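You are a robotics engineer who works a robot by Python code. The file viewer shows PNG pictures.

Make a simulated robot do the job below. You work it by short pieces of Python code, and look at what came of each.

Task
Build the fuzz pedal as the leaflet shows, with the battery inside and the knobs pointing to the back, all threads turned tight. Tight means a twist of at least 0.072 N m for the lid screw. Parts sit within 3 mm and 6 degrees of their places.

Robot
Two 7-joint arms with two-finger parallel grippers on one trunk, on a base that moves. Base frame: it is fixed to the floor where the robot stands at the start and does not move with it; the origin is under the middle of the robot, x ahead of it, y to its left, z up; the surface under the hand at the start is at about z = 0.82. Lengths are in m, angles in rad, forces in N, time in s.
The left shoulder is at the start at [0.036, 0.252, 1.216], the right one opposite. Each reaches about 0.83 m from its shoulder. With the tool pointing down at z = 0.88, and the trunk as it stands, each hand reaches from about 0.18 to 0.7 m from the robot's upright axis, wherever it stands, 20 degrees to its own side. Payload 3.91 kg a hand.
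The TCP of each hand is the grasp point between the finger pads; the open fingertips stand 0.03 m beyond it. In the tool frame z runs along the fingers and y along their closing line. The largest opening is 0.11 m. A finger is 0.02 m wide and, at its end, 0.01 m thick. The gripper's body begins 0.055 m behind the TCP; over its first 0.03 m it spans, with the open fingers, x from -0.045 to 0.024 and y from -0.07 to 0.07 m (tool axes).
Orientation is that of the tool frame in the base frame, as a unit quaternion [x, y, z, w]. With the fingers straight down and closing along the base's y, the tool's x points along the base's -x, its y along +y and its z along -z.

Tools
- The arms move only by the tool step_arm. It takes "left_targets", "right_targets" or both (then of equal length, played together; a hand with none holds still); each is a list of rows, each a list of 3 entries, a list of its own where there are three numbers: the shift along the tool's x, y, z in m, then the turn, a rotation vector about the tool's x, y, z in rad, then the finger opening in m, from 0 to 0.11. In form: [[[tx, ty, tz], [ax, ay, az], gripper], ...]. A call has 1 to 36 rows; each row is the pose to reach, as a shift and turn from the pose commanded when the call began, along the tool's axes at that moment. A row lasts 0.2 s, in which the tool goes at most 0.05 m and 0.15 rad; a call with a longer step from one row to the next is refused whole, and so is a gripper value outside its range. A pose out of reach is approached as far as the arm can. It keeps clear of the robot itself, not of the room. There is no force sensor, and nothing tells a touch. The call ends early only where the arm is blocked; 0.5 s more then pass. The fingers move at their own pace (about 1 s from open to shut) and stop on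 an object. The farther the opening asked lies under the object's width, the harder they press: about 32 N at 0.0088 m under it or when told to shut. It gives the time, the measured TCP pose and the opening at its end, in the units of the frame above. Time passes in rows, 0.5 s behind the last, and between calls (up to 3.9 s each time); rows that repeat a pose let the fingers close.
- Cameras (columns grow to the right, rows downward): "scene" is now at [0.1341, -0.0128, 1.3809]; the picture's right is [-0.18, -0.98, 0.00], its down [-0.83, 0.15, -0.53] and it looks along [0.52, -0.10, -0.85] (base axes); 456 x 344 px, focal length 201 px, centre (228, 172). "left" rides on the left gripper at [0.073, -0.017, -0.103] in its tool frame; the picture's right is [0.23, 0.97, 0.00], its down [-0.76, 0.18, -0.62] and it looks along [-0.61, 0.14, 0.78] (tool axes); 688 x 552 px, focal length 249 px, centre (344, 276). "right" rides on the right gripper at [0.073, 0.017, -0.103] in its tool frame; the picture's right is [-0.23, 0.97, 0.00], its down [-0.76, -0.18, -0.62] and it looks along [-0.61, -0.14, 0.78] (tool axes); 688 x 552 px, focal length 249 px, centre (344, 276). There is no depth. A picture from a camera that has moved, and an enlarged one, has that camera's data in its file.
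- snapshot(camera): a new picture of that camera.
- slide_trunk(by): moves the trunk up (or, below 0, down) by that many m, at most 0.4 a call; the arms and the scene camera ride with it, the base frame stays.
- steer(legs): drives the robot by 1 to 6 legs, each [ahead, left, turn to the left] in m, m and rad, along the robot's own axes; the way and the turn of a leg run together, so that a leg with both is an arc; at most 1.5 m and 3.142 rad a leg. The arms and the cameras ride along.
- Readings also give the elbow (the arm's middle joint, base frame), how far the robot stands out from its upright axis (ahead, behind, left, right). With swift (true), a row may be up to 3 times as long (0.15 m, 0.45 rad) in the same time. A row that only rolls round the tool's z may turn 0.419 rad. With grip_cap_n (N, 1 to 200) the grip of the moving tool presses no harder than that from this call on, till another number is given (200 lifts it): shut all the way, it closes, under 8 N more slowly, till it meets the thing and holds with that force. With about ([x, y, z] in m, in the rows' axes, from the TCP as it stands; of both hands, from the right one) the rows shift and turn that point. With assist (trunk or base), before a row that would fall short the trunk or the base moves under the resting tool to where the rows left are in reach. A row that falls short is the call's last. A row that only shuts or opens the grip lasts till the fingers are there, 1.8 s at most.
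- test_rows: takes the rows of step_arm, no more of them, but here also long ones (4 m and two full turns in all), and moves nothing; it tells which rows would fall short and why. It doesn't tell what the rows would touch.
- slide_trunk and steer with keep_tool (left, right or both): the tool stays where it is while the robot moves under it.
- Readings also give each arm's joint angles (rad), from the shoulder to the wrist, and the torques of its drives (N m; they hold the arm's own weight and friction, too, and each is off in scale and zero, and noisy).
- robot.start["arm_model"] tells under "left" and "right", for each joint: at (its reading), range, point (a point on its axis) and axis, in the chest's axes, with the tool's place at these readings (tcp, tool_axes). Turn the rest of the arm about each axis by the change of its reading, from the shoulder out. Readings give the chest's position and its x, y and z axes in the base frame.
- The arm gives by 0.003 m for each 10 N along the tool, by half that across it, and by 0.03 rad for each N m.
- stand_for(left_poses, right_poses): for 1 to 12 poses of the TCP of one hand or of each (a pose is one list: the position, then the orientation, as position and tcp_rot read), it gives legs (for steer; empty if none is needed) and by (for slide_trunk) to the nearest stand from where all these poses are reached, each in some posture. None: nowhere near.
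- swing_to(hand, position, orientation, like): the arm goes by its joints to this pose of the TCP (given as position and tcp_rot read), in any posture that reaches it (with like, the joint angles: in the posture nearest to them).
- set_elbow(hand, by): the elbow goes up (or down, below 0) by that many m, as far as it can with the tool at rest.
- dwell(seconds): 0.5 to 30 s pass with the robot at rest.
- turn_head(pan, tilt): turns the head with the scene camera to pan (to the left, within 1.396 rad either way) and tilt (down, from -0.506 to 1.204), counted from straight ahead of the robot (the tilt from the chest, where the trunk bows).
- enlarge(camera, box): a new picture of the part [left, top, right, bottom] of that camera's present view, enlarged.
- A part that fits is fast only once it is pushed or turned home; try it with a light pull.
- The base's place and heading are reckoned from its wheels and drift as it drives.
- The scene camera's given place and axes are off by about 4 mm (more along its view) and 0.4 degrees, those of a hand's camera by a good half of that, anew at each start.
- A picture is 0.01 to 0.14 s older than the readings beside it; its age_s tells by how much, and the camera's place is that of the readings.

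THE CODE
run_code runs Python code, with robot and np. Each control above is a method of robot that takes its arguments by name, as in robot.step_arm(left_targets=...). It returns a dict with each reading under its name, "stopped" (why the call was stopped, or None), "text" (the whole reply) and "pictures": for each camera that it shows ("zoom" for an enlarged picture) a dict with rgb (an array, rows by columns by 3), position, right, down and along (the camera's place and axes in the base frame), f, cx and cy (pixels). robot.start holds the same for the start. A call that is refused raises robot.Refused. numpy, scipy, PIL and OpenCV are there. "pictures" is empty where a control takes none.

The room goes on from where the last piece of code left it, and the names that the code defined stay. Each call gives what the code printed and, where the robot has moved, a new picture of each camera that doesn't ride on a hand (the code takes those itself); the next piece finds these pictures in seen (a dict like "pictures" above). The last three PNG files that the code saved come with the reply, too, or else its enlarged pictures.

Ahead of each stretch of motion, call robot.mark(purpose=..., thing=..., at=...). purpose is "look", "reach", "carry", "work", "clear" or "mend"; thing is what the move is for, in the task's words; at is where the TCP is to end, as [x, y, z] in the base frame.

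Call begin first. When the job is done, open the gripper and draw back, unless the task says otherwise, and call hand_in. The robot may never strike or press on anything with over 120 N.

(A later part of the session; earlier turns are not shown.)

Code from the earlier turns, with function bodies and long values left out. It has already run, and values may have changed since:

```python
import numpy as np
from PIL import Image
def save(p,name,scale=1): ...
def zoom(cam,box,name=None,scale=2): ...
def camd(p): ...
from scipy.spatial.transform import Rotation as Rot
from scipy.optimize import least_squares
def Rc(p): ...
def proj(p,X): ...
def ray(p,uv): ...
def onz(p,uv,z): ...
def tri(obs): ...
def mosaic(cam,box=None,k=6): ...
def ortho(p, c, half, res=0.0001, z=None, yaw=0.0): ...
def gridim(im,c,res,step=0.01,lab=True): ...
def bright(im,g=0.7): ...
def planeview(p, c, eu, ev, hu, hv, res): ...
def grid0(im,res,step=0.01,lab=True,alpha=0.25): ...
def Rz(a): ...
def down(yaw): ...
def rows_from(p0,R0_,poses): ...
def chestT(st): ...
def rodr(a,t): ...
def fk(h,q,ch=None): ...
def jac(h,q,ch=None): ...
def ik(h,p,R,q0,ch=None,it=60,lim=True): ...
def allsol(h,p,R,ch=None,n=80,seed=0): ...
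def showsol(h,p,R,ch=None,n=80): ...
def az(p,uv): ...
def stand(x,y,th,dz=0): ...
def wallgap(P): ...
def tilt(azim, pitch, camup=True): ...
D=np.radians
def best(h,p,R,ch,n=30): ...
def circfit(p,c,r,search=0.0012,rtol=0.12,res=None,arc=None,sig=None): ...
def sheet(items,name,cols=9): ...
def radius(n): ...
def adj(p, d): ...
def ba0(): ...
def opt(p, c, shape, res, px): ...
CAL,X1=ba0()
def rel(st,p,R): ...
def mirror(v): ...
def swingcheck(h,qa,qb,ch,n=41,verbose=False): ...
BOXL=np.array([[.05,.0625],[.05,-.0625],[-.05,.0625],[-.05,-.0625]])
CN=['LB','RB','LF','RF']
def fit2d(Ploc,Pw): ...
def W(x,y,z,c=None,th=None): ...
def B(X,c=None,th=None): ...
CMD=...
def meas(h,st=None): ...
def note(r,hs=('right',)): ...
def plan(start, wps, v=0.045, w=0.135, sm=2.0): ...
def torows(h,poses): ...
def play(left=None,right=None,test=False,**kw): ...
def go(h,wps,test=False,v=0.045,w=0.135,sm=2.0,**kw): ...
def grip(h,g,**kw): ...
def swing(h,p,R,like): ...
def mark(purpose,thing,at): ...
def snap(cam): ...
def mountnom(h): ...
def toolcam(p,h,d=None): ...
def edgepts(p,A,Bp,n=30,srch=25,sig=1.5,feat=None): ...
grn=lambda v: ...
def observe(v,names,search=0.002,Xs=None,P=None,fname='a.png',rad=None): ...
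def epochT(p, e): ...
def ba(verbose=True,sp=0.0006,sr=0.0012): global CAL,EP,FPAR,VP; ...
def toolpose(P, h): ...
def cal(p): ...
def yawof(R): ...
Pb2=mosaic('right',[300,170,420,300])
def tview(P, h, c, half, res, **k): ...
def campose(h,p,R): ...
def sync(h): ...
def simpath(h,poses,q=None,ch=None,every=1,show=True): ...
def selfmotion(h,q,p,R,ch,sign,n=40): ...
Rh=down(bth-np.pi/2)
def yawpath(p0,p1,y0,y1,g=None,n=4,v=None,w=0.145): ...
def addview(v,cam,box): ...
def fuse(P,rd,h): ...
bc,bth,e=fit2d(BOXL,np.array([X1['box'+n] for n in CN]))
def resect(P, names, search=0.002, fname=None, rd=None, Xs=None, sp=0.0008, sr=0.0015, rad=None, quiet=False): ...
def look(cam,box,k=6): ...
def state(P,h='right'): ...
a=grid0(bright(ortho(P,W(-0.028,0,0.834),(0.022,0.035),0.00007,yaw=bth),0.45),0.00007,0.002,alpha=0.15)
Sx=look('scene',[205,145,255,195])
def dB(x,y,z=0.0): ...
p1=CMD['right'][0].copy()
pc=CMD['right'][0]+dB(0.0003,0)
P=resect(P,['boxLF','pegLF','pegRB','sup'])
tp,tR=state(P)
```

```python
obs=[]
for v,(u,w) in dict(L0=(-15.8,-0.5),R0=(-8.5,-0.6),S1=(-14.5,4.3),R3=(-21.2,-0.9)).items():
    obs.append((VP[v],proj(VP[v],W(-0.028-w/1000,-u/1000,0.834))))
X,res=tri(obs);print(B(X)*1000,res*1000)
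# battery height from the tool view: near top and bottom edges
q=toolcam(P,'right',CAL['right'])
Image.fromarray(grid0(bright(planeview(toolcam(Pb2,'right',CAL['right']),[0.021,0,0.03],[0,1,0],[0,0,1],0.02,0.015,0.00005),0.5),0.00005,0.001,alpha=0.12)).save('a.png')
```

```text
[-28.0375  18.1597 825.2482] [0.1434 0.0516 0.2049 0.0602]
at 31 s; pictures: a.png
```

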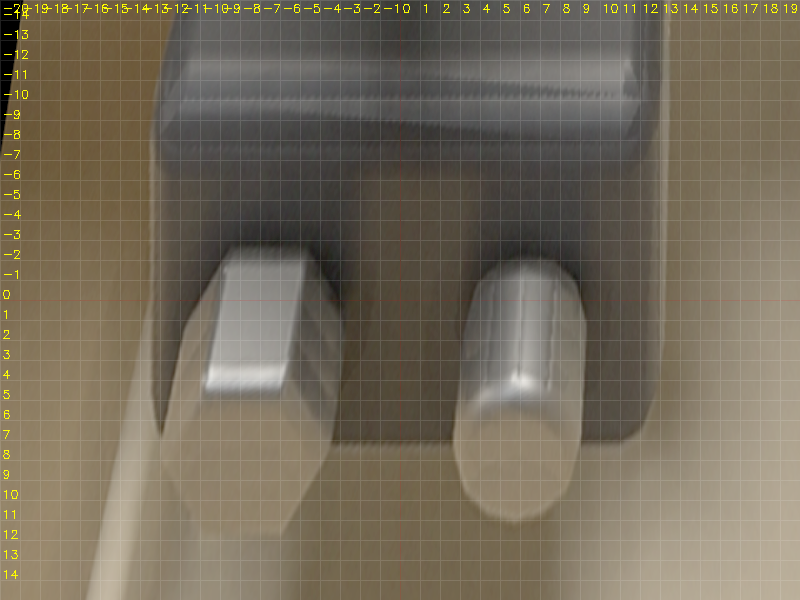

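```python
mark('work','battery',[pc[0],pc[1],0.864])
play(right=[(np.array([pc[0],pc[1],0.859]),Rh,0.0)])
P=look('right',[160,0,640,330])
P=resect(P,['boxLF','pegLF','pegRB','sup']);tp,tR=state(P);print(B(tp+tR.apply([0,0,0.0387]))*1000)
Image.fromarray(np.hstack([grid0(bright(tview(Q,'right',[0,0,0.0222],0.032,0.0001),0.5),0.0001,0.005) for Q in (Pb2,P)])).save('b.png')
```

```text
TEXT ["right joints allow a turn about the tool's z of: [6.109, -0.349]"]
t=31.5 right [0.4312 0.115  0.8624] err mm [-1.  -1.6  3.4] mrad [-0.7  4.4  0.7] g 0.0248
   q [ 1.407  0.36  -1.433  1.56   1.147 -1.534 -2.669] elbow [0.4465, -0.1909, 1.0777] tq [13.77, -0.2, 4.73, 1.64, -0.13, 0.65, -0.1]
resect [-0.02 -0.41 -0.91  1.75  0.58 -1.  ] px [0.5 0.6 0.3 0.6]
tcp box [-28.38  -0.05 863.17] yaw -89.96 tilt [-4.2  0.5] minus cmd [-0.02 -0.1   4.17]
[-28.5394  -0.0885 824.472 ]
at 32 s; pictures: scene, b.png
```

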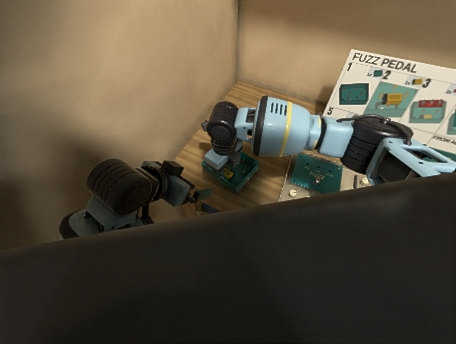

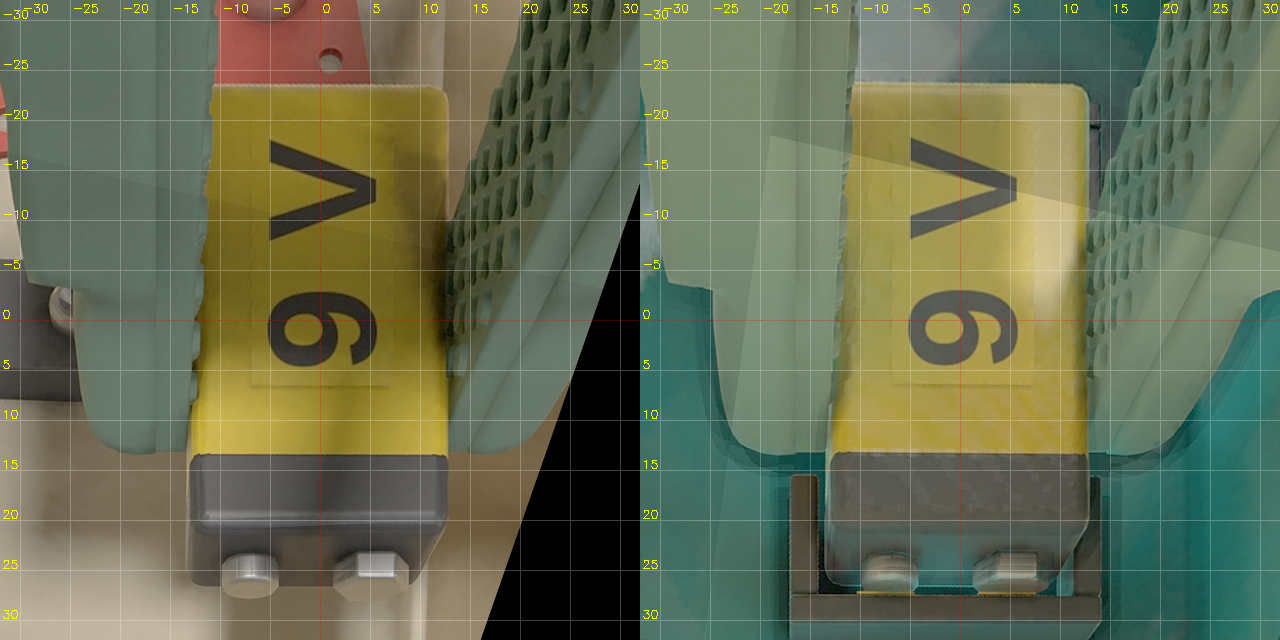

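```python
play(right=[(np.array([pc[0],pc[1],0.8565]),Rh,0.0)])
P=look('right',[160,0,640,330])
P=resect(P,['boxLF','pegLF','pegRB','sup']);tp,tR=state(P);print(B(tp+tR.apply([0,0,0.0387]))*1000)
Image.fromarray(np.hstack([grid0(bright(tview(Q,'right',[0,0,0.0222],0.032,0.0001),0.5),0.0001,0.005) for Q in (Pb2,P)])).save('b.png')
```

```text
TEXT ["right joints allow a turn about the tool's z of: [6.109, -0.349]"]
t=31.9 right [0.4312 0.115  0.8623] err mm [-1.  -1.6  5.8] mrad [0.5 2.8 0.7] g 0.0248
   q [ 1.407  0.36  -1.433  1.56   1.147 -1.532 -2.67 ] elbow [0.4459, -0.1903, 1.0789] tq [12.46, -0.78, 3.41, 0.44, -0.11, 0.87, -0.08]
resect [ 0.01 -0.41 -0.85  1.66  0.54 -1.31] px [0.5 0.3 0.3 0.5]
tcp box [-28.36  -0.11 863.05] yaw -89.94 tilt [-4.3  2. ] minus cmd [-0.02 -0.16  6.55]
[-28.5436  -0.0899 824.3458]
at 32 s; pictures: scene, b.png
```

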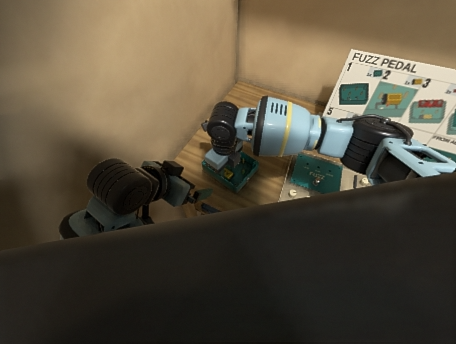

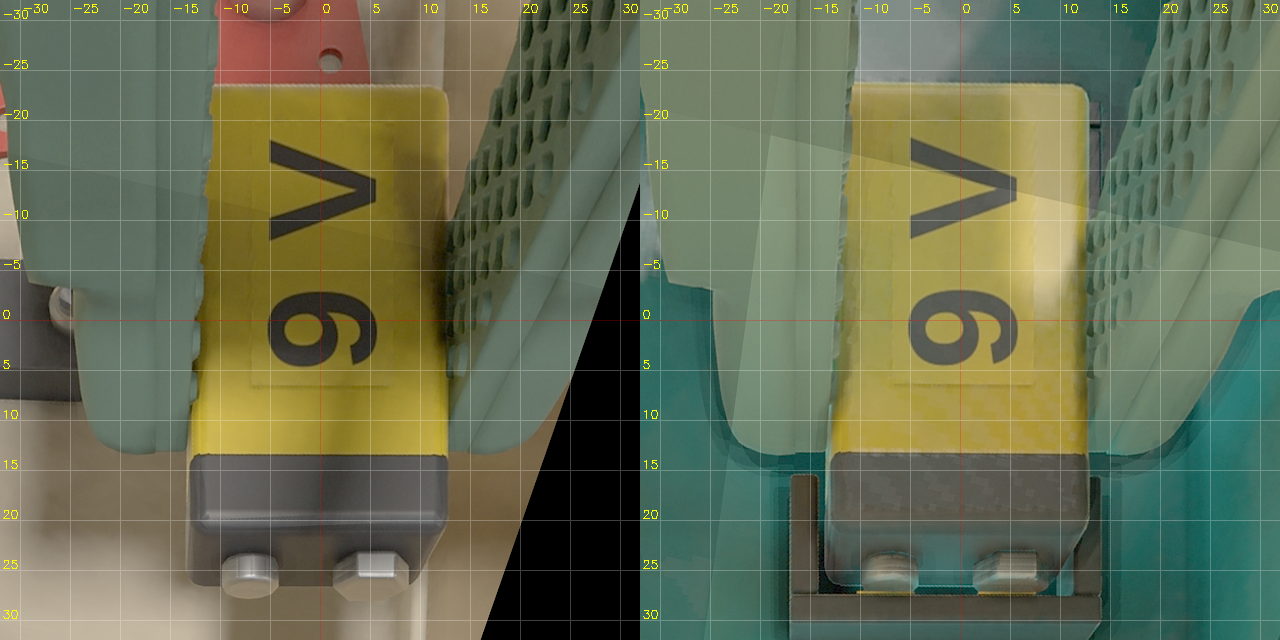

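```python
d=X1['shL']-X1['shR'];pth=np.arctan2(d[1],d[0])-np.pi/2;pm=(X1['shL']+X1['shM']+X1['shR'])/3;print(pm,np.degrees(pth),X1['phLF'])
Rp=down(pth+np.pi/2);ZP=X1['phLF'][2]
mark('clear','battery',[pc[0],pc[1],0.915])
play(right=[(np.array([pc[0],pc[1],0.8625]),Rh,0.0),(np.array([pc[0],pc[1],0.863]),Rh,0.030),(np.array([pc[0],pc[1],0.863]),Rh,0.030)])
pg=np.array([pm[0],pm[1],ZP+0.0035+0.03])
ps=plan(CMD['right'],[([pc[0],pc[1],0.92],None,0.030,0.025)]+yawpath([pc[0],pc[1],0.92],[pm[0],pm[1],0.92],bth+1.5*np.pi,pth+np.pi/2,g=0.026)+[([pm[0],pm[1],0.875],Rp,0.026,0.025),(pg,Rp,0.026,0.01)])
simpath('right',ps,every=4);play(right=ps,test=True)
```

```text
[ 0.486  -0.3147  0.855 ] 9.167491654453327 [ 0.4662 -0.2997  0.8248]
TEXT ["right joints allow a turn about the tool's z of: [6.109, -0.349]"]
t=32.8 right [0.431  0.1152 0.8623] err mm [-1.2 -1.4 -0.7] mrad [-6.7  2.6  0.7] g 0.0299
   q [ 1.408  0.356 -1.435  1.56   1.145 -1.541 -2.667] elbow [0.4457, -0.1888, 1.0789] tq [18.78, -0.58, 7.05, 2.04, -0.03, 0.07, -0.05]
[ 1.42  0.36 -1.43  1.57  1.15 -1.55 -2.66] elb [ 0.447 -0.191  1.079] gap 0.503 err 0.0
[ 1.45  0.49 -1.35  1.76  1.21 -1.65 -2.38] elb [ 0.461 -0.231  1.095] gap 0.542 err 0.0
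[ 1.34  0.76 -1.26  1.99  1.2  -1.66 -1.87] elb [ 0.454 -0.327  1.093] gap 0.637 err 0.0
[ 1.22  1.05 -1.16  2.15  1.23 -1.6  -1.42] elb [ 0.425 -0.42   1.112] gap 0.733 err 0.0
[ 1.11  1.36 -1.1   2.2   1.29 -1.44 -1.04] elb [ 0.378 -0.497  1.159] gap 0.816 err 0.0
[ 1.03  1.64 -1.13  2.17  1.38 -1.22 -0.72] elb [ 0.328 -0.542  1.22 ] gap 0.867 err 0.0
[ 0.95  1.59 -1.21  2.07  1.29 -1.08 -0.65] elb [ 0.336 -0.537  1.203] gap 0.86 err 0.0
[ 0.95  1.58 -1.22  2.07  1.28 -1.07 -0.64] elb [ 0.336 -0.537  1.202] gap 0.86 err 0.0
26 rows: every row is in reach
at 33 s; pictures: scene
```

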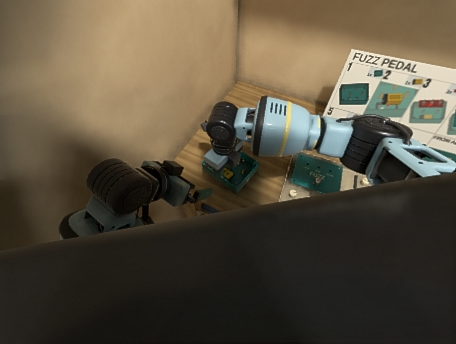

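```python
mark('reach','circuit board',pg)
r=play(right=ps)
P=look('right',[150,60,560,345]);save(P,'a.png',0.55)
P=resect(P,['phRF','phRB','shR','kn3'],fname='b.png');tp,tR=state(P)
print('pot in tool',tR.inv().apply(np.array([pm[0],pm[1],ZP])-tp)*1000,yawof(tR))
Sx=look('scene',[200,138,262,196]);Sx['rgb']=bright(Sx['rgb'],0.7);save(Sx,'c.png',2.5)
```

```text
TEXT ["right joints allow a turn about the tool's z of: [3.665, -2.269]"]
t=38.3 right [ 0.4857 -0.3151  0.8595] err mm [-0.3 -0.4  1.2] mrad [-0.  -0.   1.3] g 0.0258
   q [ 0.911  1.58  -1.185  2.063  1.286 -1.073 -0.651] elbow [0.3358, -0.5355, 1.2019] tq [6.87, 12.41, 6.32, 1.0, -0.09, 0.22, 0.02]
resect [-0.55  0.33 -0.36 -0.8   1.09 -5.11] px [0.6 2.6 0.9 2.1]
tcp box [ 167.24 -388.69  859.33] yaw 119.03 tilt [0.7 1.4] minus cmd [ 0.4  -0.53  1.06]
pot in tool [-0.548   0.3369 34.5562] 99.46315615860094
at 38 s; pictures: scene, a.png, b.png, c.png
```

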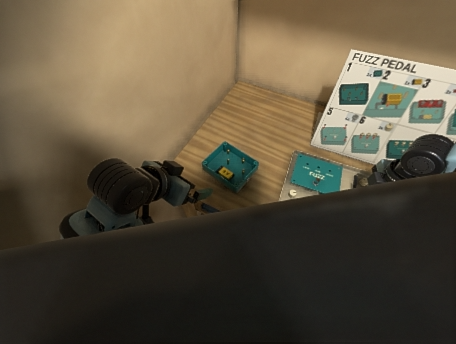

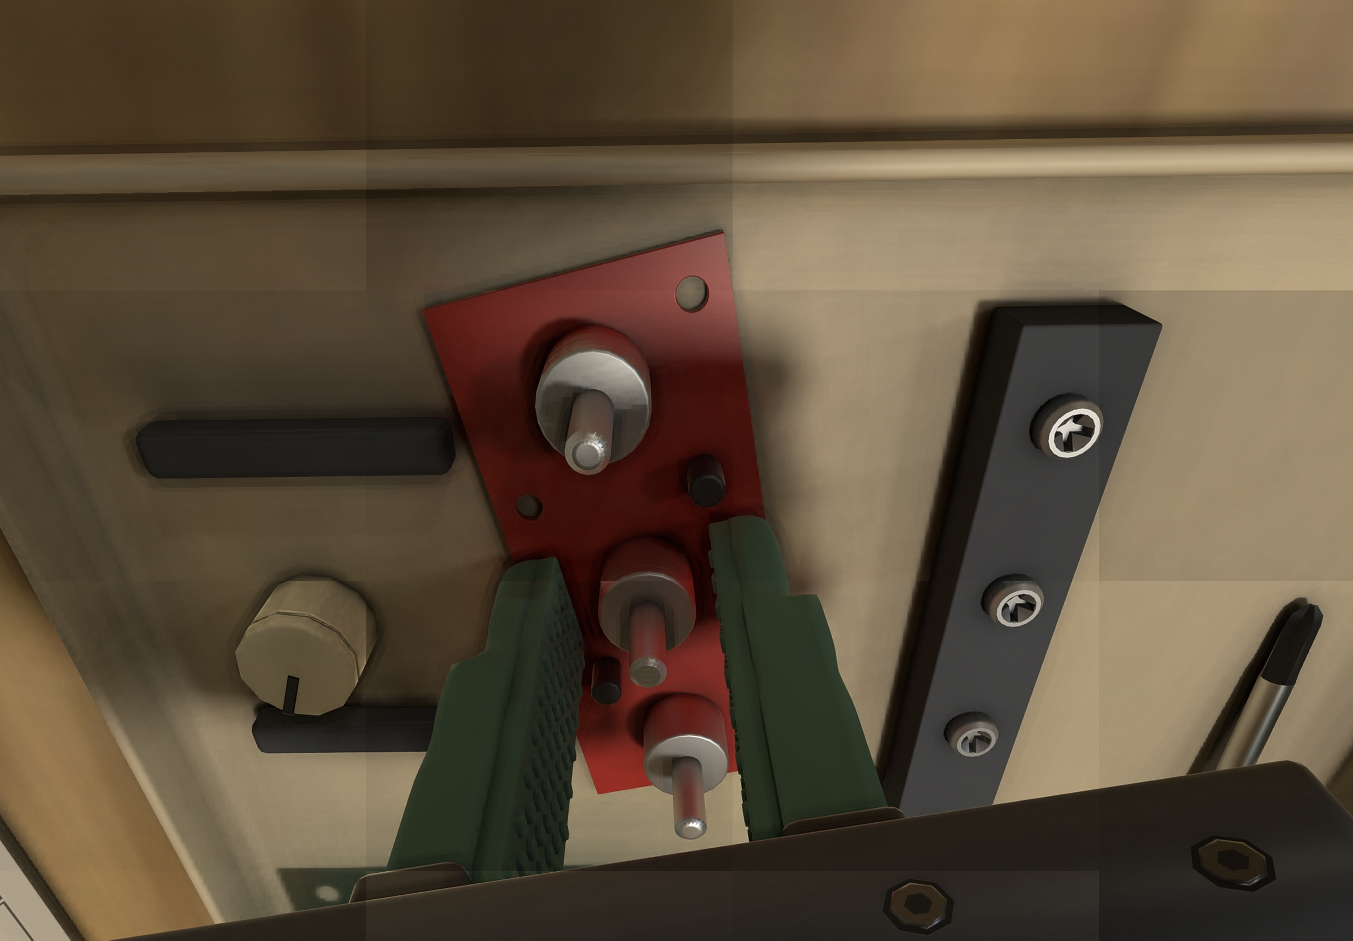

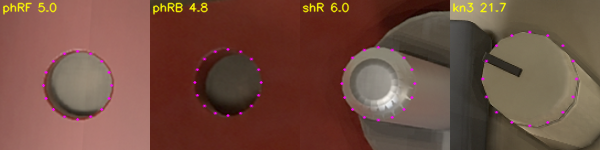

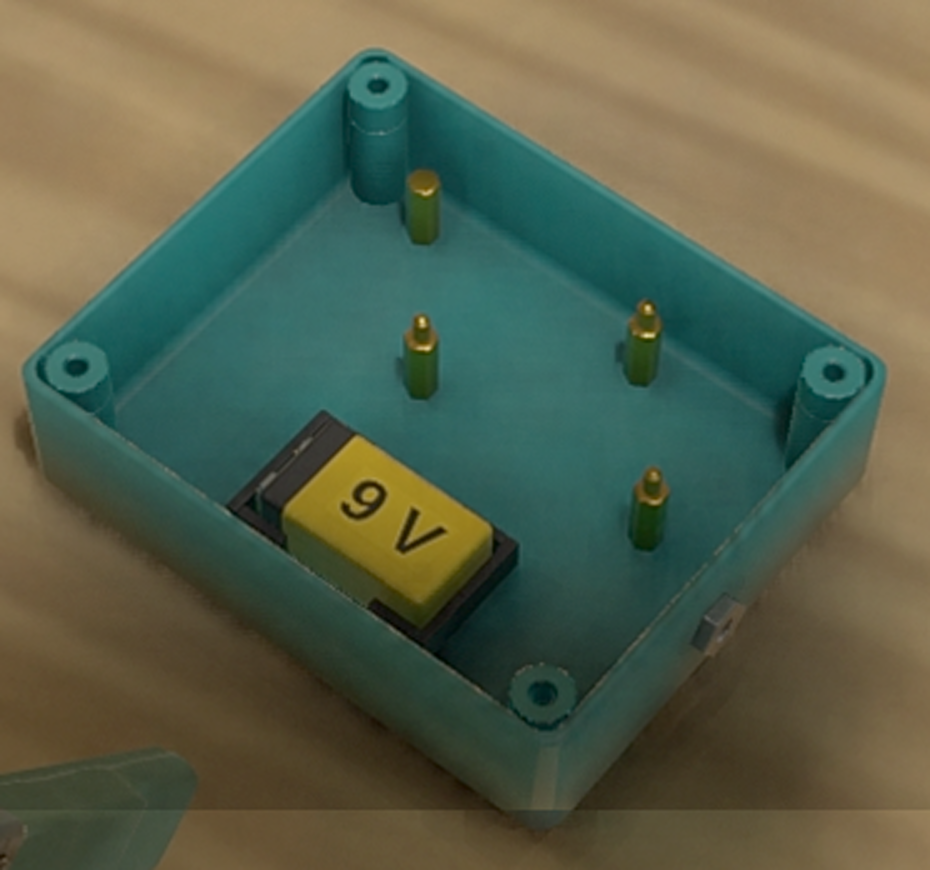

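```python
Pp0=P;tp0,tR0=tp,tR
grip('right',0.0)
mark('carry','circuit board',[pm[0],pm[1],0.925])
go('right',[([pm[0],pm[1],0.872],None,0.0,0.01),([pm[0],pm[1],0.925],None,0.0,0.03)])
Pp=mosaic('right',[260,110,440,330])
# board features in the tool frame (flipped into a z-up frame: x -> -x, z -> -z)
FLIP=np.diag([-1.,1,-1])
def toolup(P,h='right'):
    q=toolcam(P,h,CAL[h]);o=dict(q);o['position']=FLIP@q['position']
    for k in('right','down','along'):o[k]=FLIP@q[k]
    return o
Q=toolup(Pp);items=[];PCBT={}
for n in ['phRF','phRB','shR','shM','shL']:
    c=FLIP@tR0.inv().apply(X1[n]-tp0)
    X,rr,vis=circfit(Q,c,{'p':0.0024,'s':0.003}[n[0]],search=0.002,rtol=0.05);PCBT[n]=X;items.append(('%s %.1f'%(n,rr*2000),vis));print(n,(c*1000).round(2),(X*1000).round(2))
sheet(items,'b.png');save(Pp,'a.png',0.8)
```

```text
TEXT ["right joints allow a turn about the tool's z of: [3.665, -2.269]"]
t=38.9 right [ 0.4857 -0.3154  0.8593] err mm [-0.3 -0.7  1. ] mrad [-1.5  1.3  1.3] g 0.0157
   q [ 0.911  1.578 -1.183  2.061  1.286 -1.075 -0.653] elbow [0.3347, -0.5364, 1.2032] tq [7.66, 11.69, 6.83, 0.93, -0.09, 0.12, 0.02]
TEXT ["right joints allow a turn about the tool's z of: [3.665, -2.269]"]
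t=40.5 right [ 0.4851 -0.314   0.9264] err mm [-0.9  0.7  1.4] mrad [-1.5  1.3  1.3] g 0.0157
   q [ 0.976  1.682 -1.084  2.157  1.419 -1.192 -0.682] elbow [0.3191, -0.546, 1.2344] tq [7.28, 12.68, 7.09, 0.9, 0.05, 0.01, -0.03]
phRF [-44.38  17.63 -34.49] [-44.83  17.   -34.49]
phRB [-17.53 -16.5  -34.56] [-17.37 -17.31 -34.56]
shR [-35.39   0.49  -4.31] [-35.39  -0.11  -4.31]
shM [ 0.6   0.31 -4.33] [ 0.92 -0.13 -4.33]
shL [36.55  0.12 -4.37] [37.42 -0.37 -4.37]
at 41 s; pictures: scene, b.png, a.png
```

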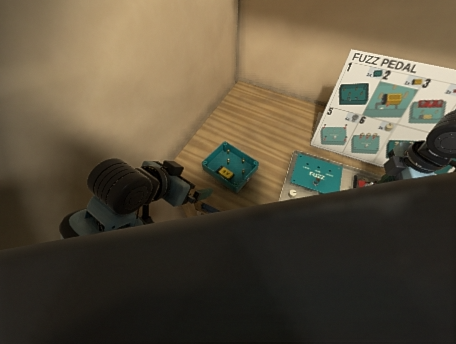

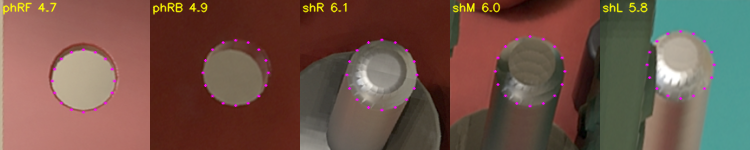

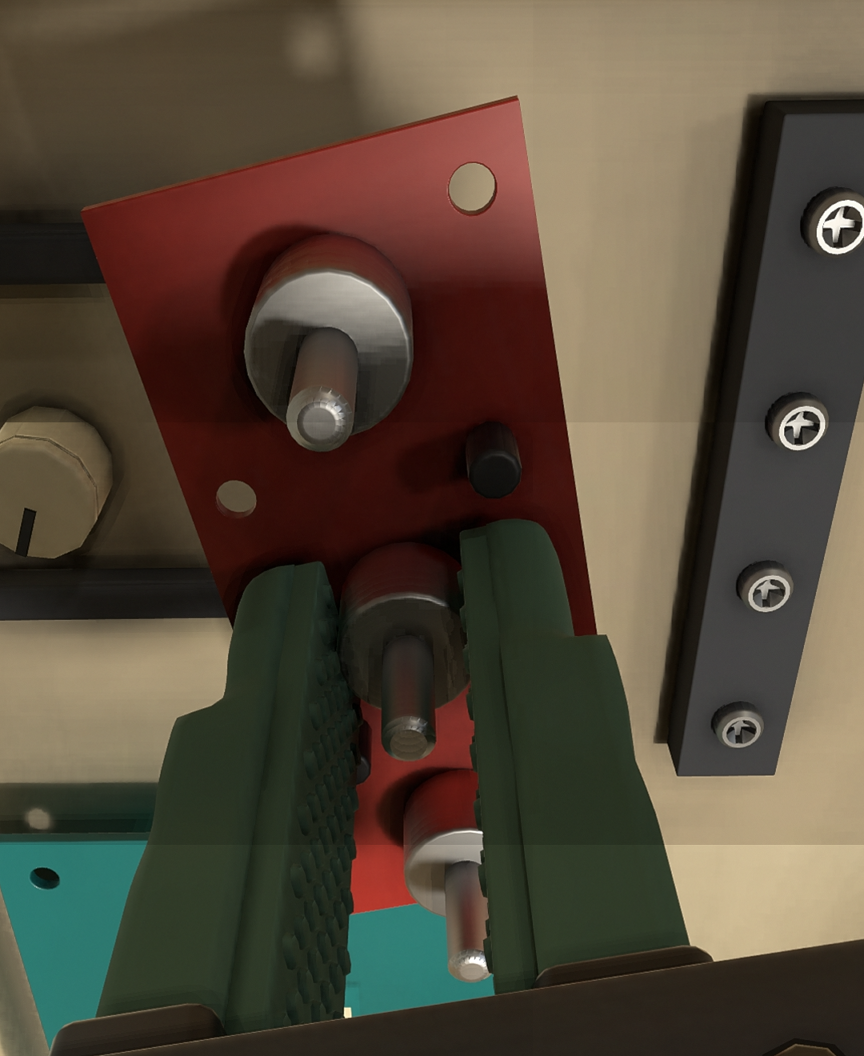

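```python
Rq=down(bth+np.pi/2+D(0.2));ph=W(0.028,0,0.8915)
ps=plan(CMD['right'],[(W(0.028,0,0.925),Rq,0.0),(ph,Rq,0.0,0.012)])
simpath('right',ps,every=4);t=play(right=ps,test=True)
if 'every row' in t:
    mark('carry','circuit board',ph);r=play(right=ps)
    P=look('right',[140,40,560,345]);save(P,'a.png',0.55)
```

```text
[ 0.98  1.65 -1.08  2.17  1.4  -1.21 -0.63] elb [ 0.326 -0.542  1.227] gap 0.866 err 0.0
[ 1.12  1.1  -1.02  2.1   1.23 -1.62 -0.09] elb [ 0.412 -0.435  1.111] gap 0.75 err 0.0
[ 1.29  0.54 -1.09  1.72  1.1  -1.77  0.24] elb [ 0.448 -0.258  1.066] gap 0.57 err 0.0
[ 1.3   0.38 -1.14  1.52  1.03 -1.71  0.27] elb [ 0.438 -0.206  1.056] gap 0.519 err 0.0
[ 1.29  0.38 -1.14  1.51  1.03 -1.71  0.27] elb [ 0.438 -0.206  1.055] gap 0.52 err 0.0
14 rows: every row is in reach
TEXT ["right joints allow a turn about the tool's z of: [2.967, -3.316]"]
t=43.8 right [0.4853 0.0981 0.8926] err mm [-0.   0.5  1.1] mrad [2.1 3.9 2.6] g 0.0157
   q [ 1.328  0.394 -1.185  1.51   1.068 -1.679  0.278] elbow [0.442, -0.2083, 1.0608] tq [19.13, 0.21, 6.45, 2.9, -0.09, 0.21, -0.08]
at 44 s; pictures: scene, a.png
```

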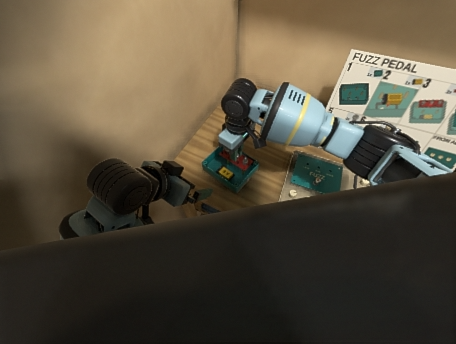

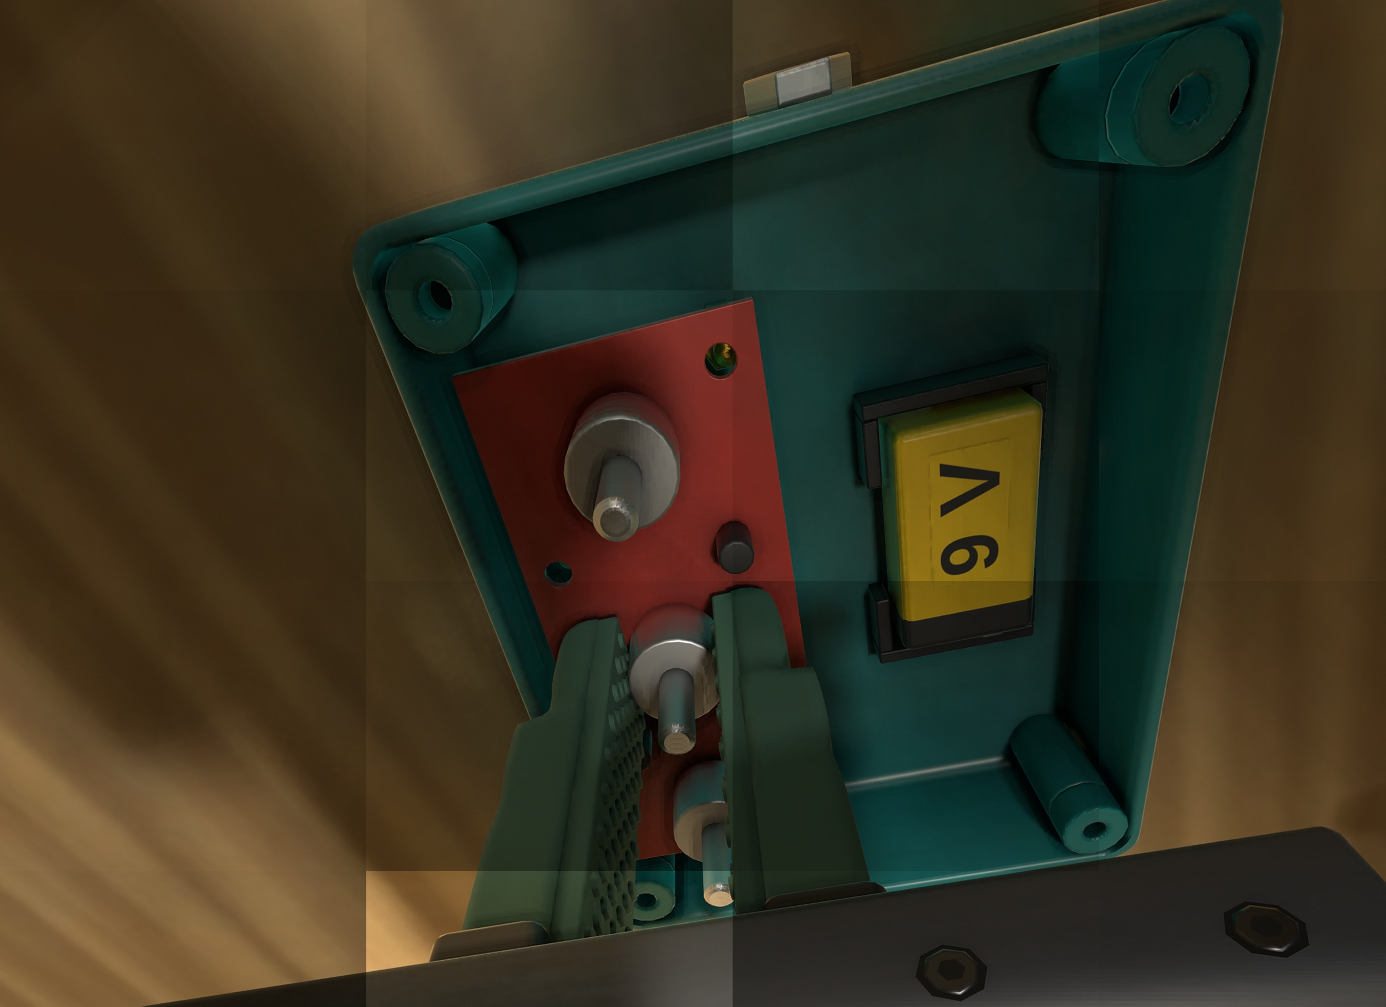

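```python
P=resect(P,['boxRB','boxRF','boxLF','boxLB'],fname='b.png');tp,tR=state(P)
PL=look('left',[230,170,400,262]);PL=resect(PL,['boxRB','boxRF','boxLF','boxLB'],search=0.003)
Lv=dict(PL);Lv['rgb']=bright(PL['rgb'][::-1,::-1],0.6);save(Lv,'c.png',1.3)
items=[];ob=[]
zt=tp[2]-0.034
for n,xy,z,r in [('hRF',(0.011,-0.045),zt,0.0024),('hRB',(0.045,-0.018),zt,0.0024),('potR',(0.028,-0.036),zt+0.0105,0.0085),('potM',(0.028,0),zt+0.0105,0.0085),('shR',(0.028,-0.036),zt+0.0308,0.003),('shM',(0.028,0),zt+0.0308,0.003),('shL',(0.028,0.036),zt+0.0308,0.003)]:
    X,rr,vis=circfit(P,W(xy[0],xy[1],z),r,search=0.002,rtol=0.04);items.append(('%s %.2f'%(n,rr*2000),vis));print(n,(B(X)*1000).round(2))
sheet(items,'b.png')
Image.fromarray(grid0(bright(ortho(P,W(0.028,-0.03,zt),(0.03,0.03),0.00006,yaw=bth),0.5),0.00006,0.002,alpha=0.12)).save('a.png')
```

```text
resect [-3.4  -2.27 -0.29 -5.74 12.32  5.63] px [ 0.7  1.2 14.1  1.6]
tcp box [ 29.47  -1.02 891.88] yaw 90.46 tilt [-11.3  15.3] minus cmd [ 1.04 -1.45  0.38]
resect [-0.24 -0.9   0.75  0.5   1.17 -0.69] px [0.9 0.3 0.1 0.5]
hRF [ 12.3  -45.7  857.88]
hRB [ 46.17 -18.2  857.88]
potR [ 29.92 -35.67 868.38]
potM [ 29.43   1.59 868.38]
shR [ 29.59 -36.9  888.68]
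shM [ 29.38  -0.8  888.68]
shL [ 29.21  35.54 888.68]
at 44 s; pictures: c.png, b.png, a.png
```

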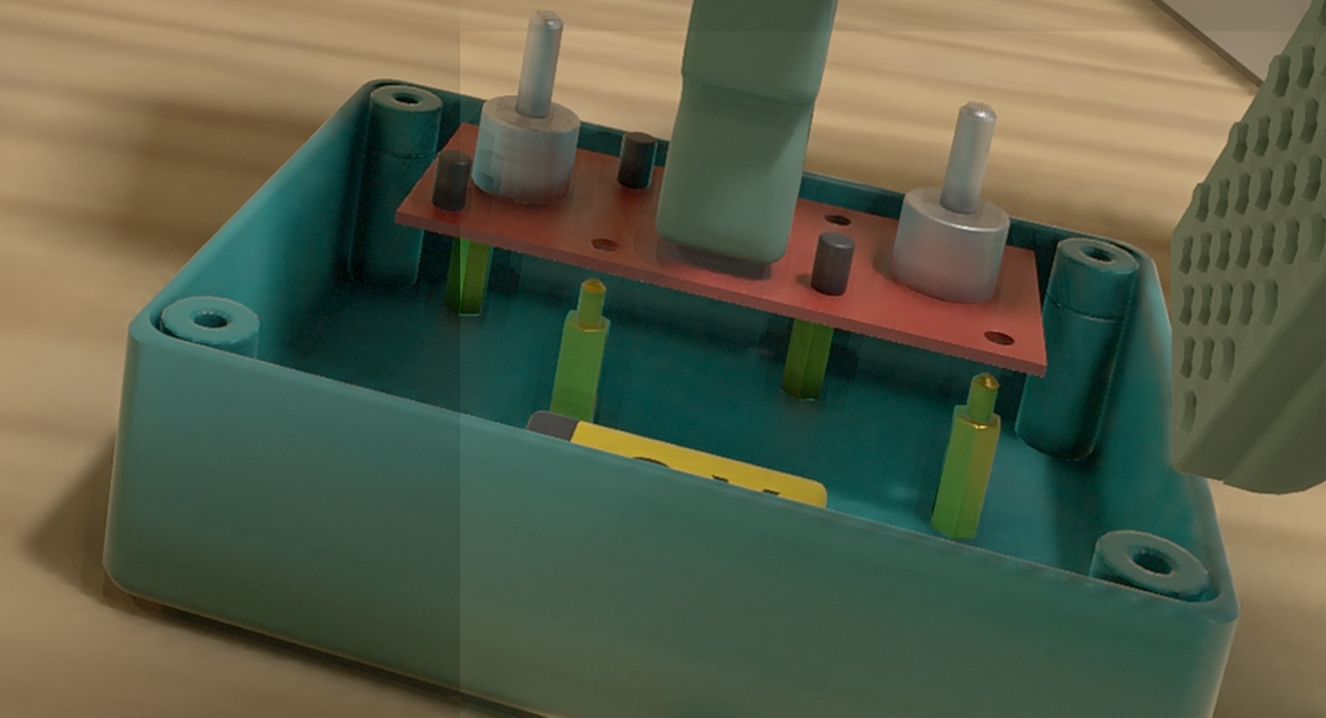

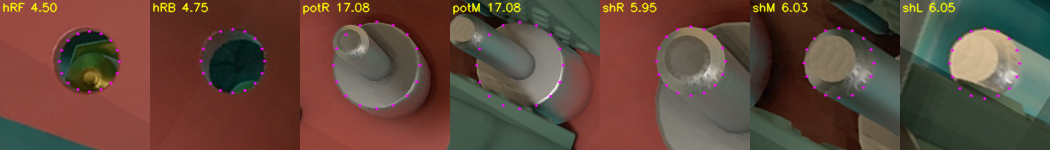

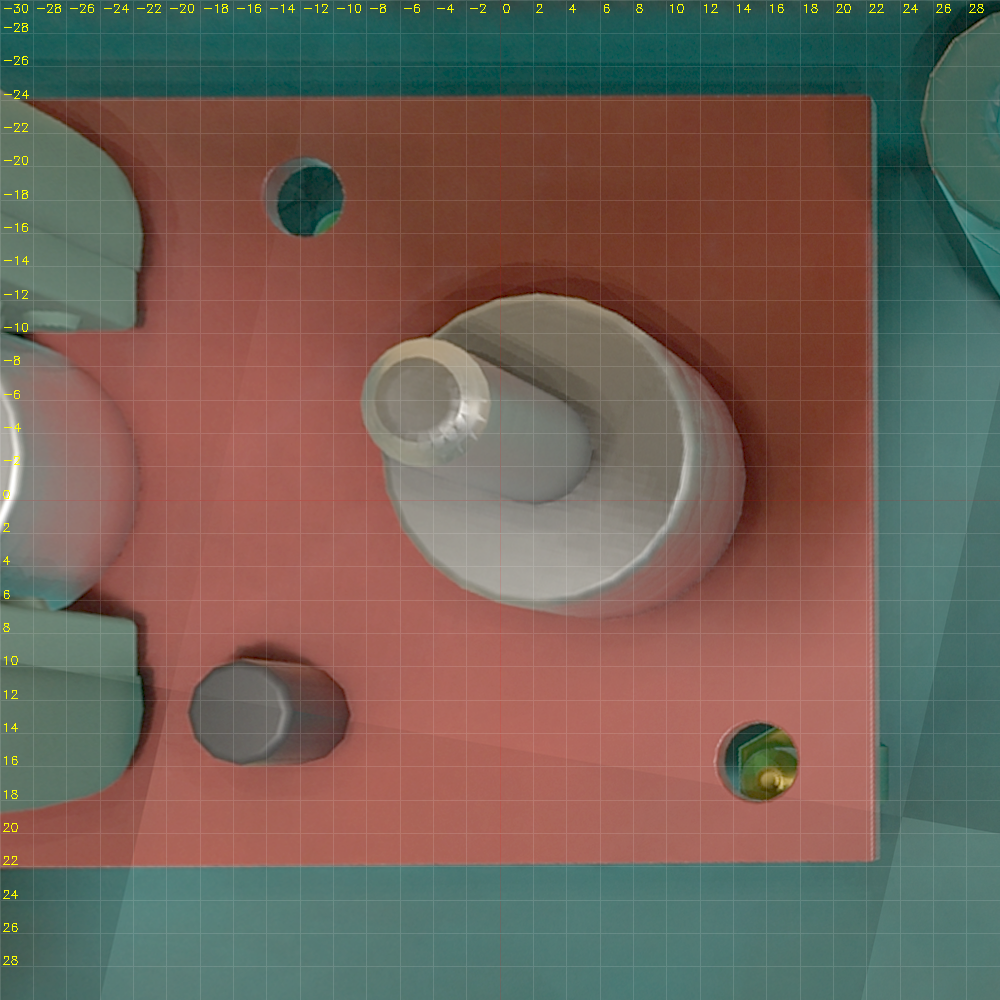

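```python
P0=look('right',[140,40,560,345])
Pa=resect(P0,['boxRB','boxRF','boxLB'],fname='a.png');state(Pa)
Pb_=resect(Pa,['boxRB','boxRF','boxLF','boxLB'],search=0.0006,fname='b.png');state(Pb_)
```

```text
resect [-1.29 -1.85 -0.31 -2.64 -0.1  -2.22] px [0.5 0.6 0.6]
tcp box [ 28.97  -0.9  891.91] yaw 90.37 tilt [-0.6  4.9] minus cmd [ 0.61 -1.17  0.41]
resect [-0.12  0.23  0.25  2.38  0.75 -0.07] px [0.6 0.2 0.1 0.6]
tcp box [ 29.01  -0.81 891.68] yaw 90.4 tilt [-2.3  3.2] minus cmd [ 0.68 -1.1   0.18]
at 44 s; pictures: a.png, b.png
```

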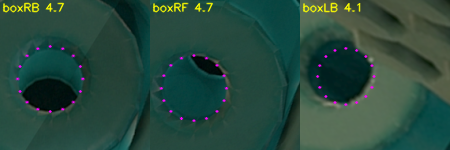

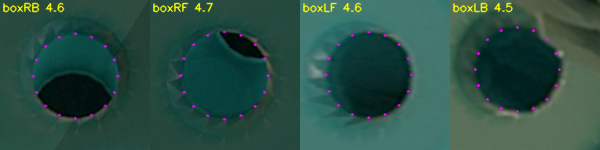

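```python
P=Pb_;tp,tR=toolpose(P,'right');zt=tp[2]-0.034
PCBM={'hLF':([-0.017,0.018,0],0.0024),'hRF':([-0.017,-0.045,0],0.0024),'hRB':([0.017,-0.018,0],0.0024),'shR':([0,-0.036,0.0303],0.003),'shM':([0,0,0.0303],0.003),'shL':([0,0.036,0.0303],0.003)}
def fitobj(model,obs,c0,th0,tiltsd=0.01):
    def pose(x): return np.array(c0)+x[:3],Rot.from_rotvec(x[3:])*Rz(th0)
    def f(x):
        c,R=pose(x);return np.r_[np.concatenate([(proj(p,c+R.apply(model[n][0]))-uv)/0.8 for p,n,uv in obs]),x[3:5]/tiltsd]
    s=least_squares(f,np.zeros(6),x_scale=0.001,loss='soft_l1',f_scale=1.5);c,R=pose(s.x)
    sd=np.sqrt(np.diag(np.linalg.inv(s.jac.T@s.jac)))
    print('centre (box)',(B(c)*1000).round(2),'turn mrad (box axes)',(Rz(-bth).apply(s.x[3:])*1000).round(1),'sd',(sd*1000).round(2),'px',[(n,round(float(np.linalg.norm(proj(p,c+R.apply(model[n][0]))-uv)),1)) for p,n,uv in obs])
    return c,R
def obsobj(model,views,c0,R0_,search=0.0012,fname='a.png'):
    obs=[];items=[]
    for p,names in views:
        for n in names:
            X,rr,vis=circfit(p,c0+R0_.apply(model[n][0]),model[n][1],search=search,rtol=0.04);obs.append(({k:v for k,v in p.items() if k!='rgb'},n,proj(p,X)));items.append(('%s %s %.2f'%(p['cam'][0],n,rr*2000),vis))
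    sheet(items,fname,10);return obs
c0=W(0.029,-0.0005,zt)
obs=obsobj(PCBM,[(P,['hRF','hRB','shR','shM','shL']),(PL,['hLF','hRF','hRB'])],c0,Rz(bth),search=0.0015)
cP,RP_=fitobj(PCBM,obs,c0,bth)
Image.fromarray(grid0(bright(ortho(P,W(0.028,-0.03,cP[2]),(0.03,0.03),0.00006,yaw=bth),0.5),0.00006,0.002,alpha=0.12)).save('b.png')
```

```text
centre (box) [ 29.    -0.47 858.07] turn mrad (box axes) [2.7 0.5 5.7] sd [0.07 0.06 0.09 1.75 2.06 1.32] px [('hRF', 3.0), ('hRB', 0.8), ('shR', 0.3), ('shM', 0.4), ('shL', 0.8), ('hLF', 0.6), ('hRF', 0.2), ('hRB', 0.4)]
at 44 s; pictures: a.png, b.png
```

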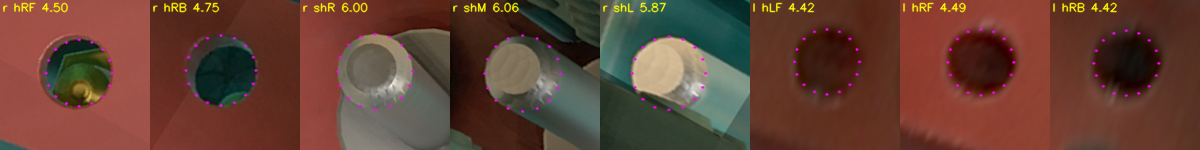

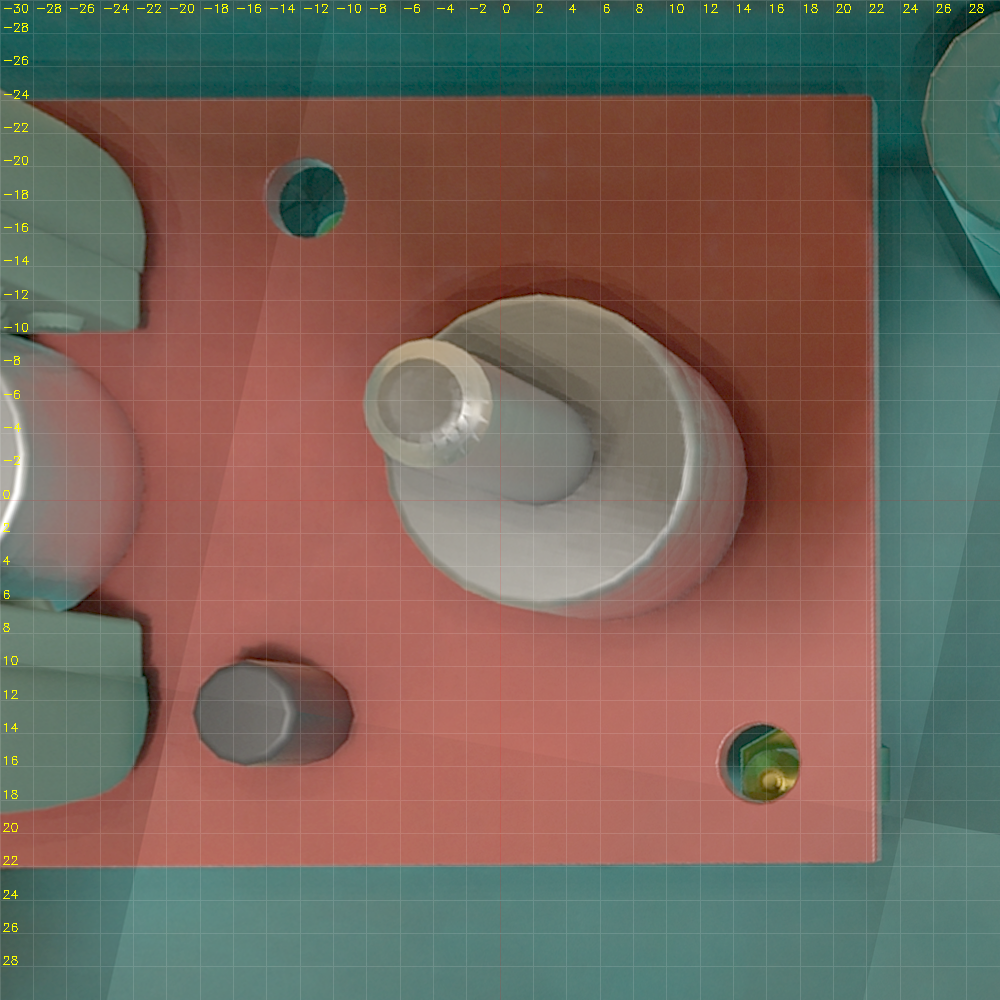

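```python
p0=CMD['right'][0].copy();pc=p0+dB(-0.0010,0.00047);Rq2=Rz(-0.0057)*CMD['right'][1];zs=p0[2]-0.0114
mark('carry','circuit board',[pc[0],pc[1],zs])
go('right',[([pc[0],pc[1],p0[2]-0.002],Rq2,0.0,0.0015),([pc[0],pc[1],zs-0.002],Rq2,0.0,0.003)],sm=1.0)
def pcbcheck(zguess):
    global P,PL,tp,tR
    P=look('right',[140,0,600,345]);P=resect(P,['boxRB','boxRF'],quiet=True);P=resect(P,['boxRB','boxRF','boxLF'],search=0.0007,fname='b.png');tp,tR=state(P)
    PL=look('left',[230,170,400,262]);PL=resect(PL,['boxRB','boxRF','boxLF','boxLB'],search=0.003)
    Lv=dict(PL);Lv['rgb']=bright(PL['rgb'][::-1,::-1],0.6);save(Lv,'c.png',1.3)
    print('board top z',tp[2]-0.0336)
    Image.fromarray(grid0(bright(ortho(P,W(0.028,-0.03,tp[2]-0.0336),(0.03,0.03),0.00008,yaw=bth),0.5),0.00008,0.002,alpha=0.12)).save('a.png')
pcbcheck(0.8467)
```

```text
TEXT ["right joints allow a turn about the tool's z of: [3.142, -3.316]"]
t=45.5 right [0.4846 0.0982 0.8811] err mm [ 0.1 -0.2  3. ] mrad [ 1.   5.6 -0.1] g 0.0157
   q [ 1.323  0.389 -1.213  1.491  1.066 -1.648  0.284] elbow [0.4427, -0.2105, 1.059] tq [15.89, -0.46, 5.32, 3.65, 0.38, 0.36, 0.08]
resect [-0.05 -0.12  0.02 -0.52 -0.08  1.26] px [1. 1. 1.]
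tcp box [ 27.74  -0.46 880.45] yaw 89.9 tilt [-3.2  2.6] minus cmd [ 0.39 -1.12  2.35]
resect [-0.38 -0.86  0.62  0.26  1.96 -0.84] px [1.3 0.5 0.1 0.4]
board top z 0.846849814816595
at 46 s; pictures: scene, b.png, c.png, a.png
```

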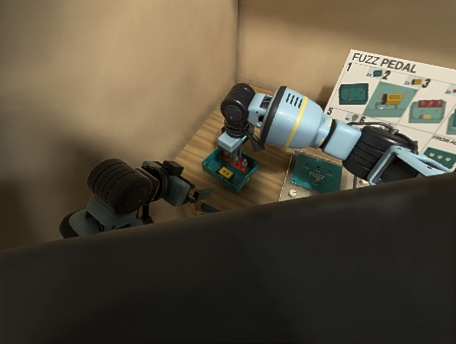

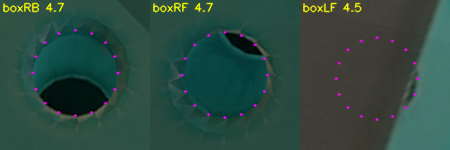

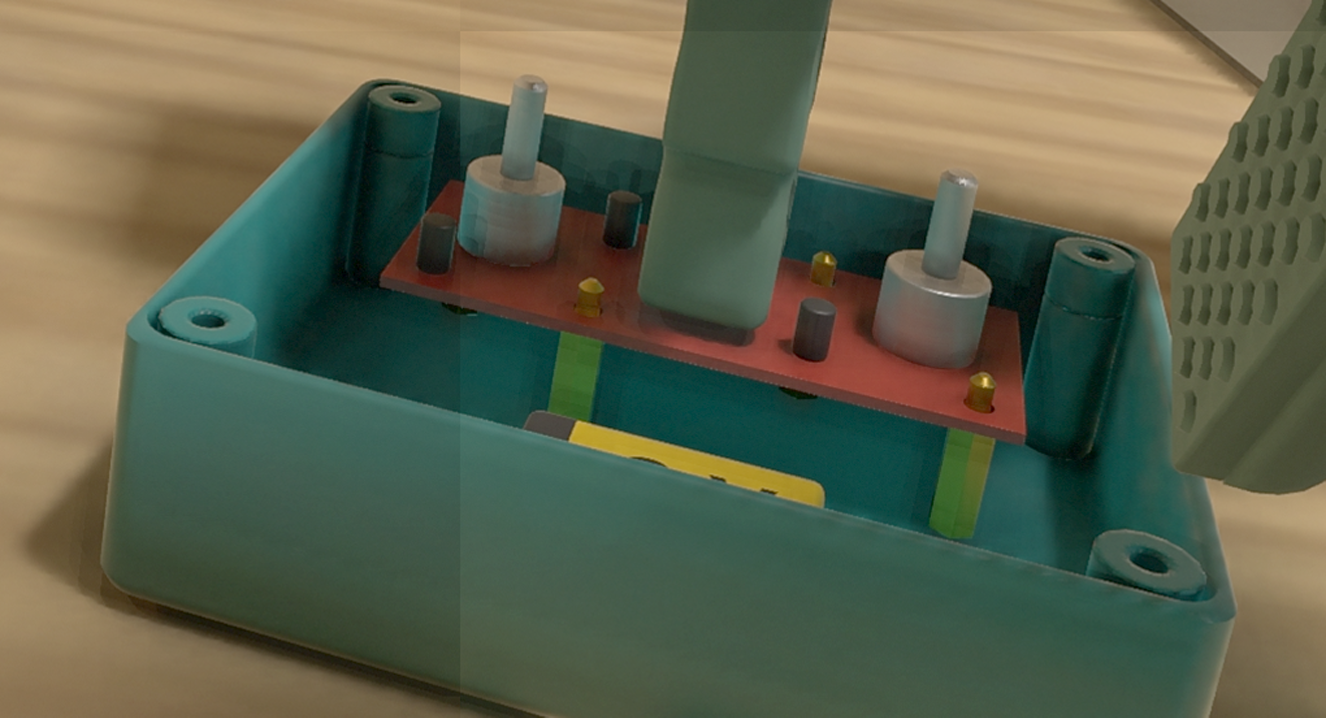

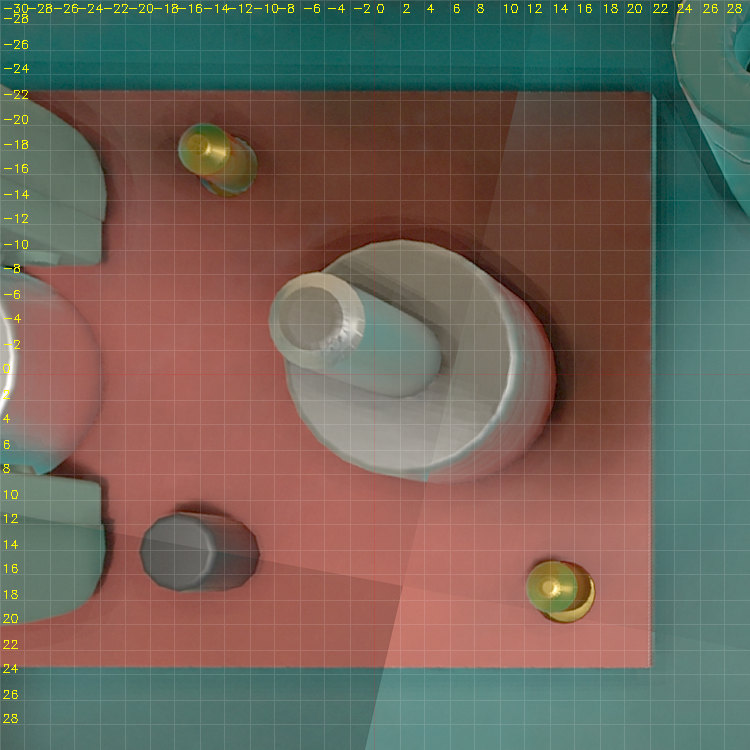

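```python
mark('work','circuit board',[pc[0],pc[1],zs])
play(right=[(np.array([pc[0],pc[1],zs-0.0045]),Rq2,0.0),(np.array([pc[0],pc[1],zs-0.0065]),Rq2,0.0)])
P=look('right',[140,0,600,200]);P=resect(P,['boxRB','boxRF']);tp,tR=state(P);print('board top z',tp[2]-0.0336)
lc,lth,e=fit2d(BOXL,np.array([X1['lid'+n] for n in CN]));ZL=X1['lidLB'][2];print(lc,np.degrees(lth),e*1000,B(X1['sw'],lc,lth),[B(X1['lidp'+k],lc,lth) for k in 'LMR'])
def sideview(p,c,hu,hv,res):
    d=np.array(c)-p['position'];d[2]=0;d/=np.linalg.norm(d)
    return planeview(p,c,[d[1],-d[0],0],[0,0,-1],hu,hv,res)
ims=[grid0(bright(sideview(VP[v],[X1['sw'][0],X1['sw'][1],ZL],0.025,0.04,0.0001),0.7),0.0001,0.005,alpha=0.15) for v in ('L1','R1')]
Image.fromarray(np.hstack(ims)).save('a.png')
Lv=dict(VP['L1']);Lv['rgb']=bright(Lv['rgb'][::-1,::-1][:600,1200:],0.6);save(Lv,'b.png',1.4)
```

```text
TEXT ["right joints allow a turn about the tool's z of: [3.142, -3.316]"]
t=46.2 right [0.4847 0.0982 0.8811] err mm [ 0.2 -0.2  7.5] mrad [ 1.   5.6 -0.1] g 0.0157
   q [ 1.323  0.389 -1.213  1.485  1.066 -1.646  0.281] elbow [0.4427, -0.2105, 1.059] tq [12.24, 0.21, 3.2, 0.62, -0.31, 0.88, 0.0]
resect [-0.07 -0.49  0.3   0.05  1.02 -1.89] px [0.3 0.3]
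tcp box [ 27.68  -0.43 880.36] yaw 89.94 tilt [-3.1  2.2] minus cmd [ 0.34 -1.08  6.76]
board top z 0.8467590897039358
[ 0.5204 -0.1624] -2.9309460756363057 [0.0094 0.0223 0.0072 0.032 ] [-0.0365  0.0001  0.8651] [array([0.028 , 0.036 , 0.8428]), array([ 0.0281, -0.    ,  0.8428]), array([ 0.028 , -0.036 ,  0.8428])]
at 46 s; pictures: scene, a.png, b.png
```

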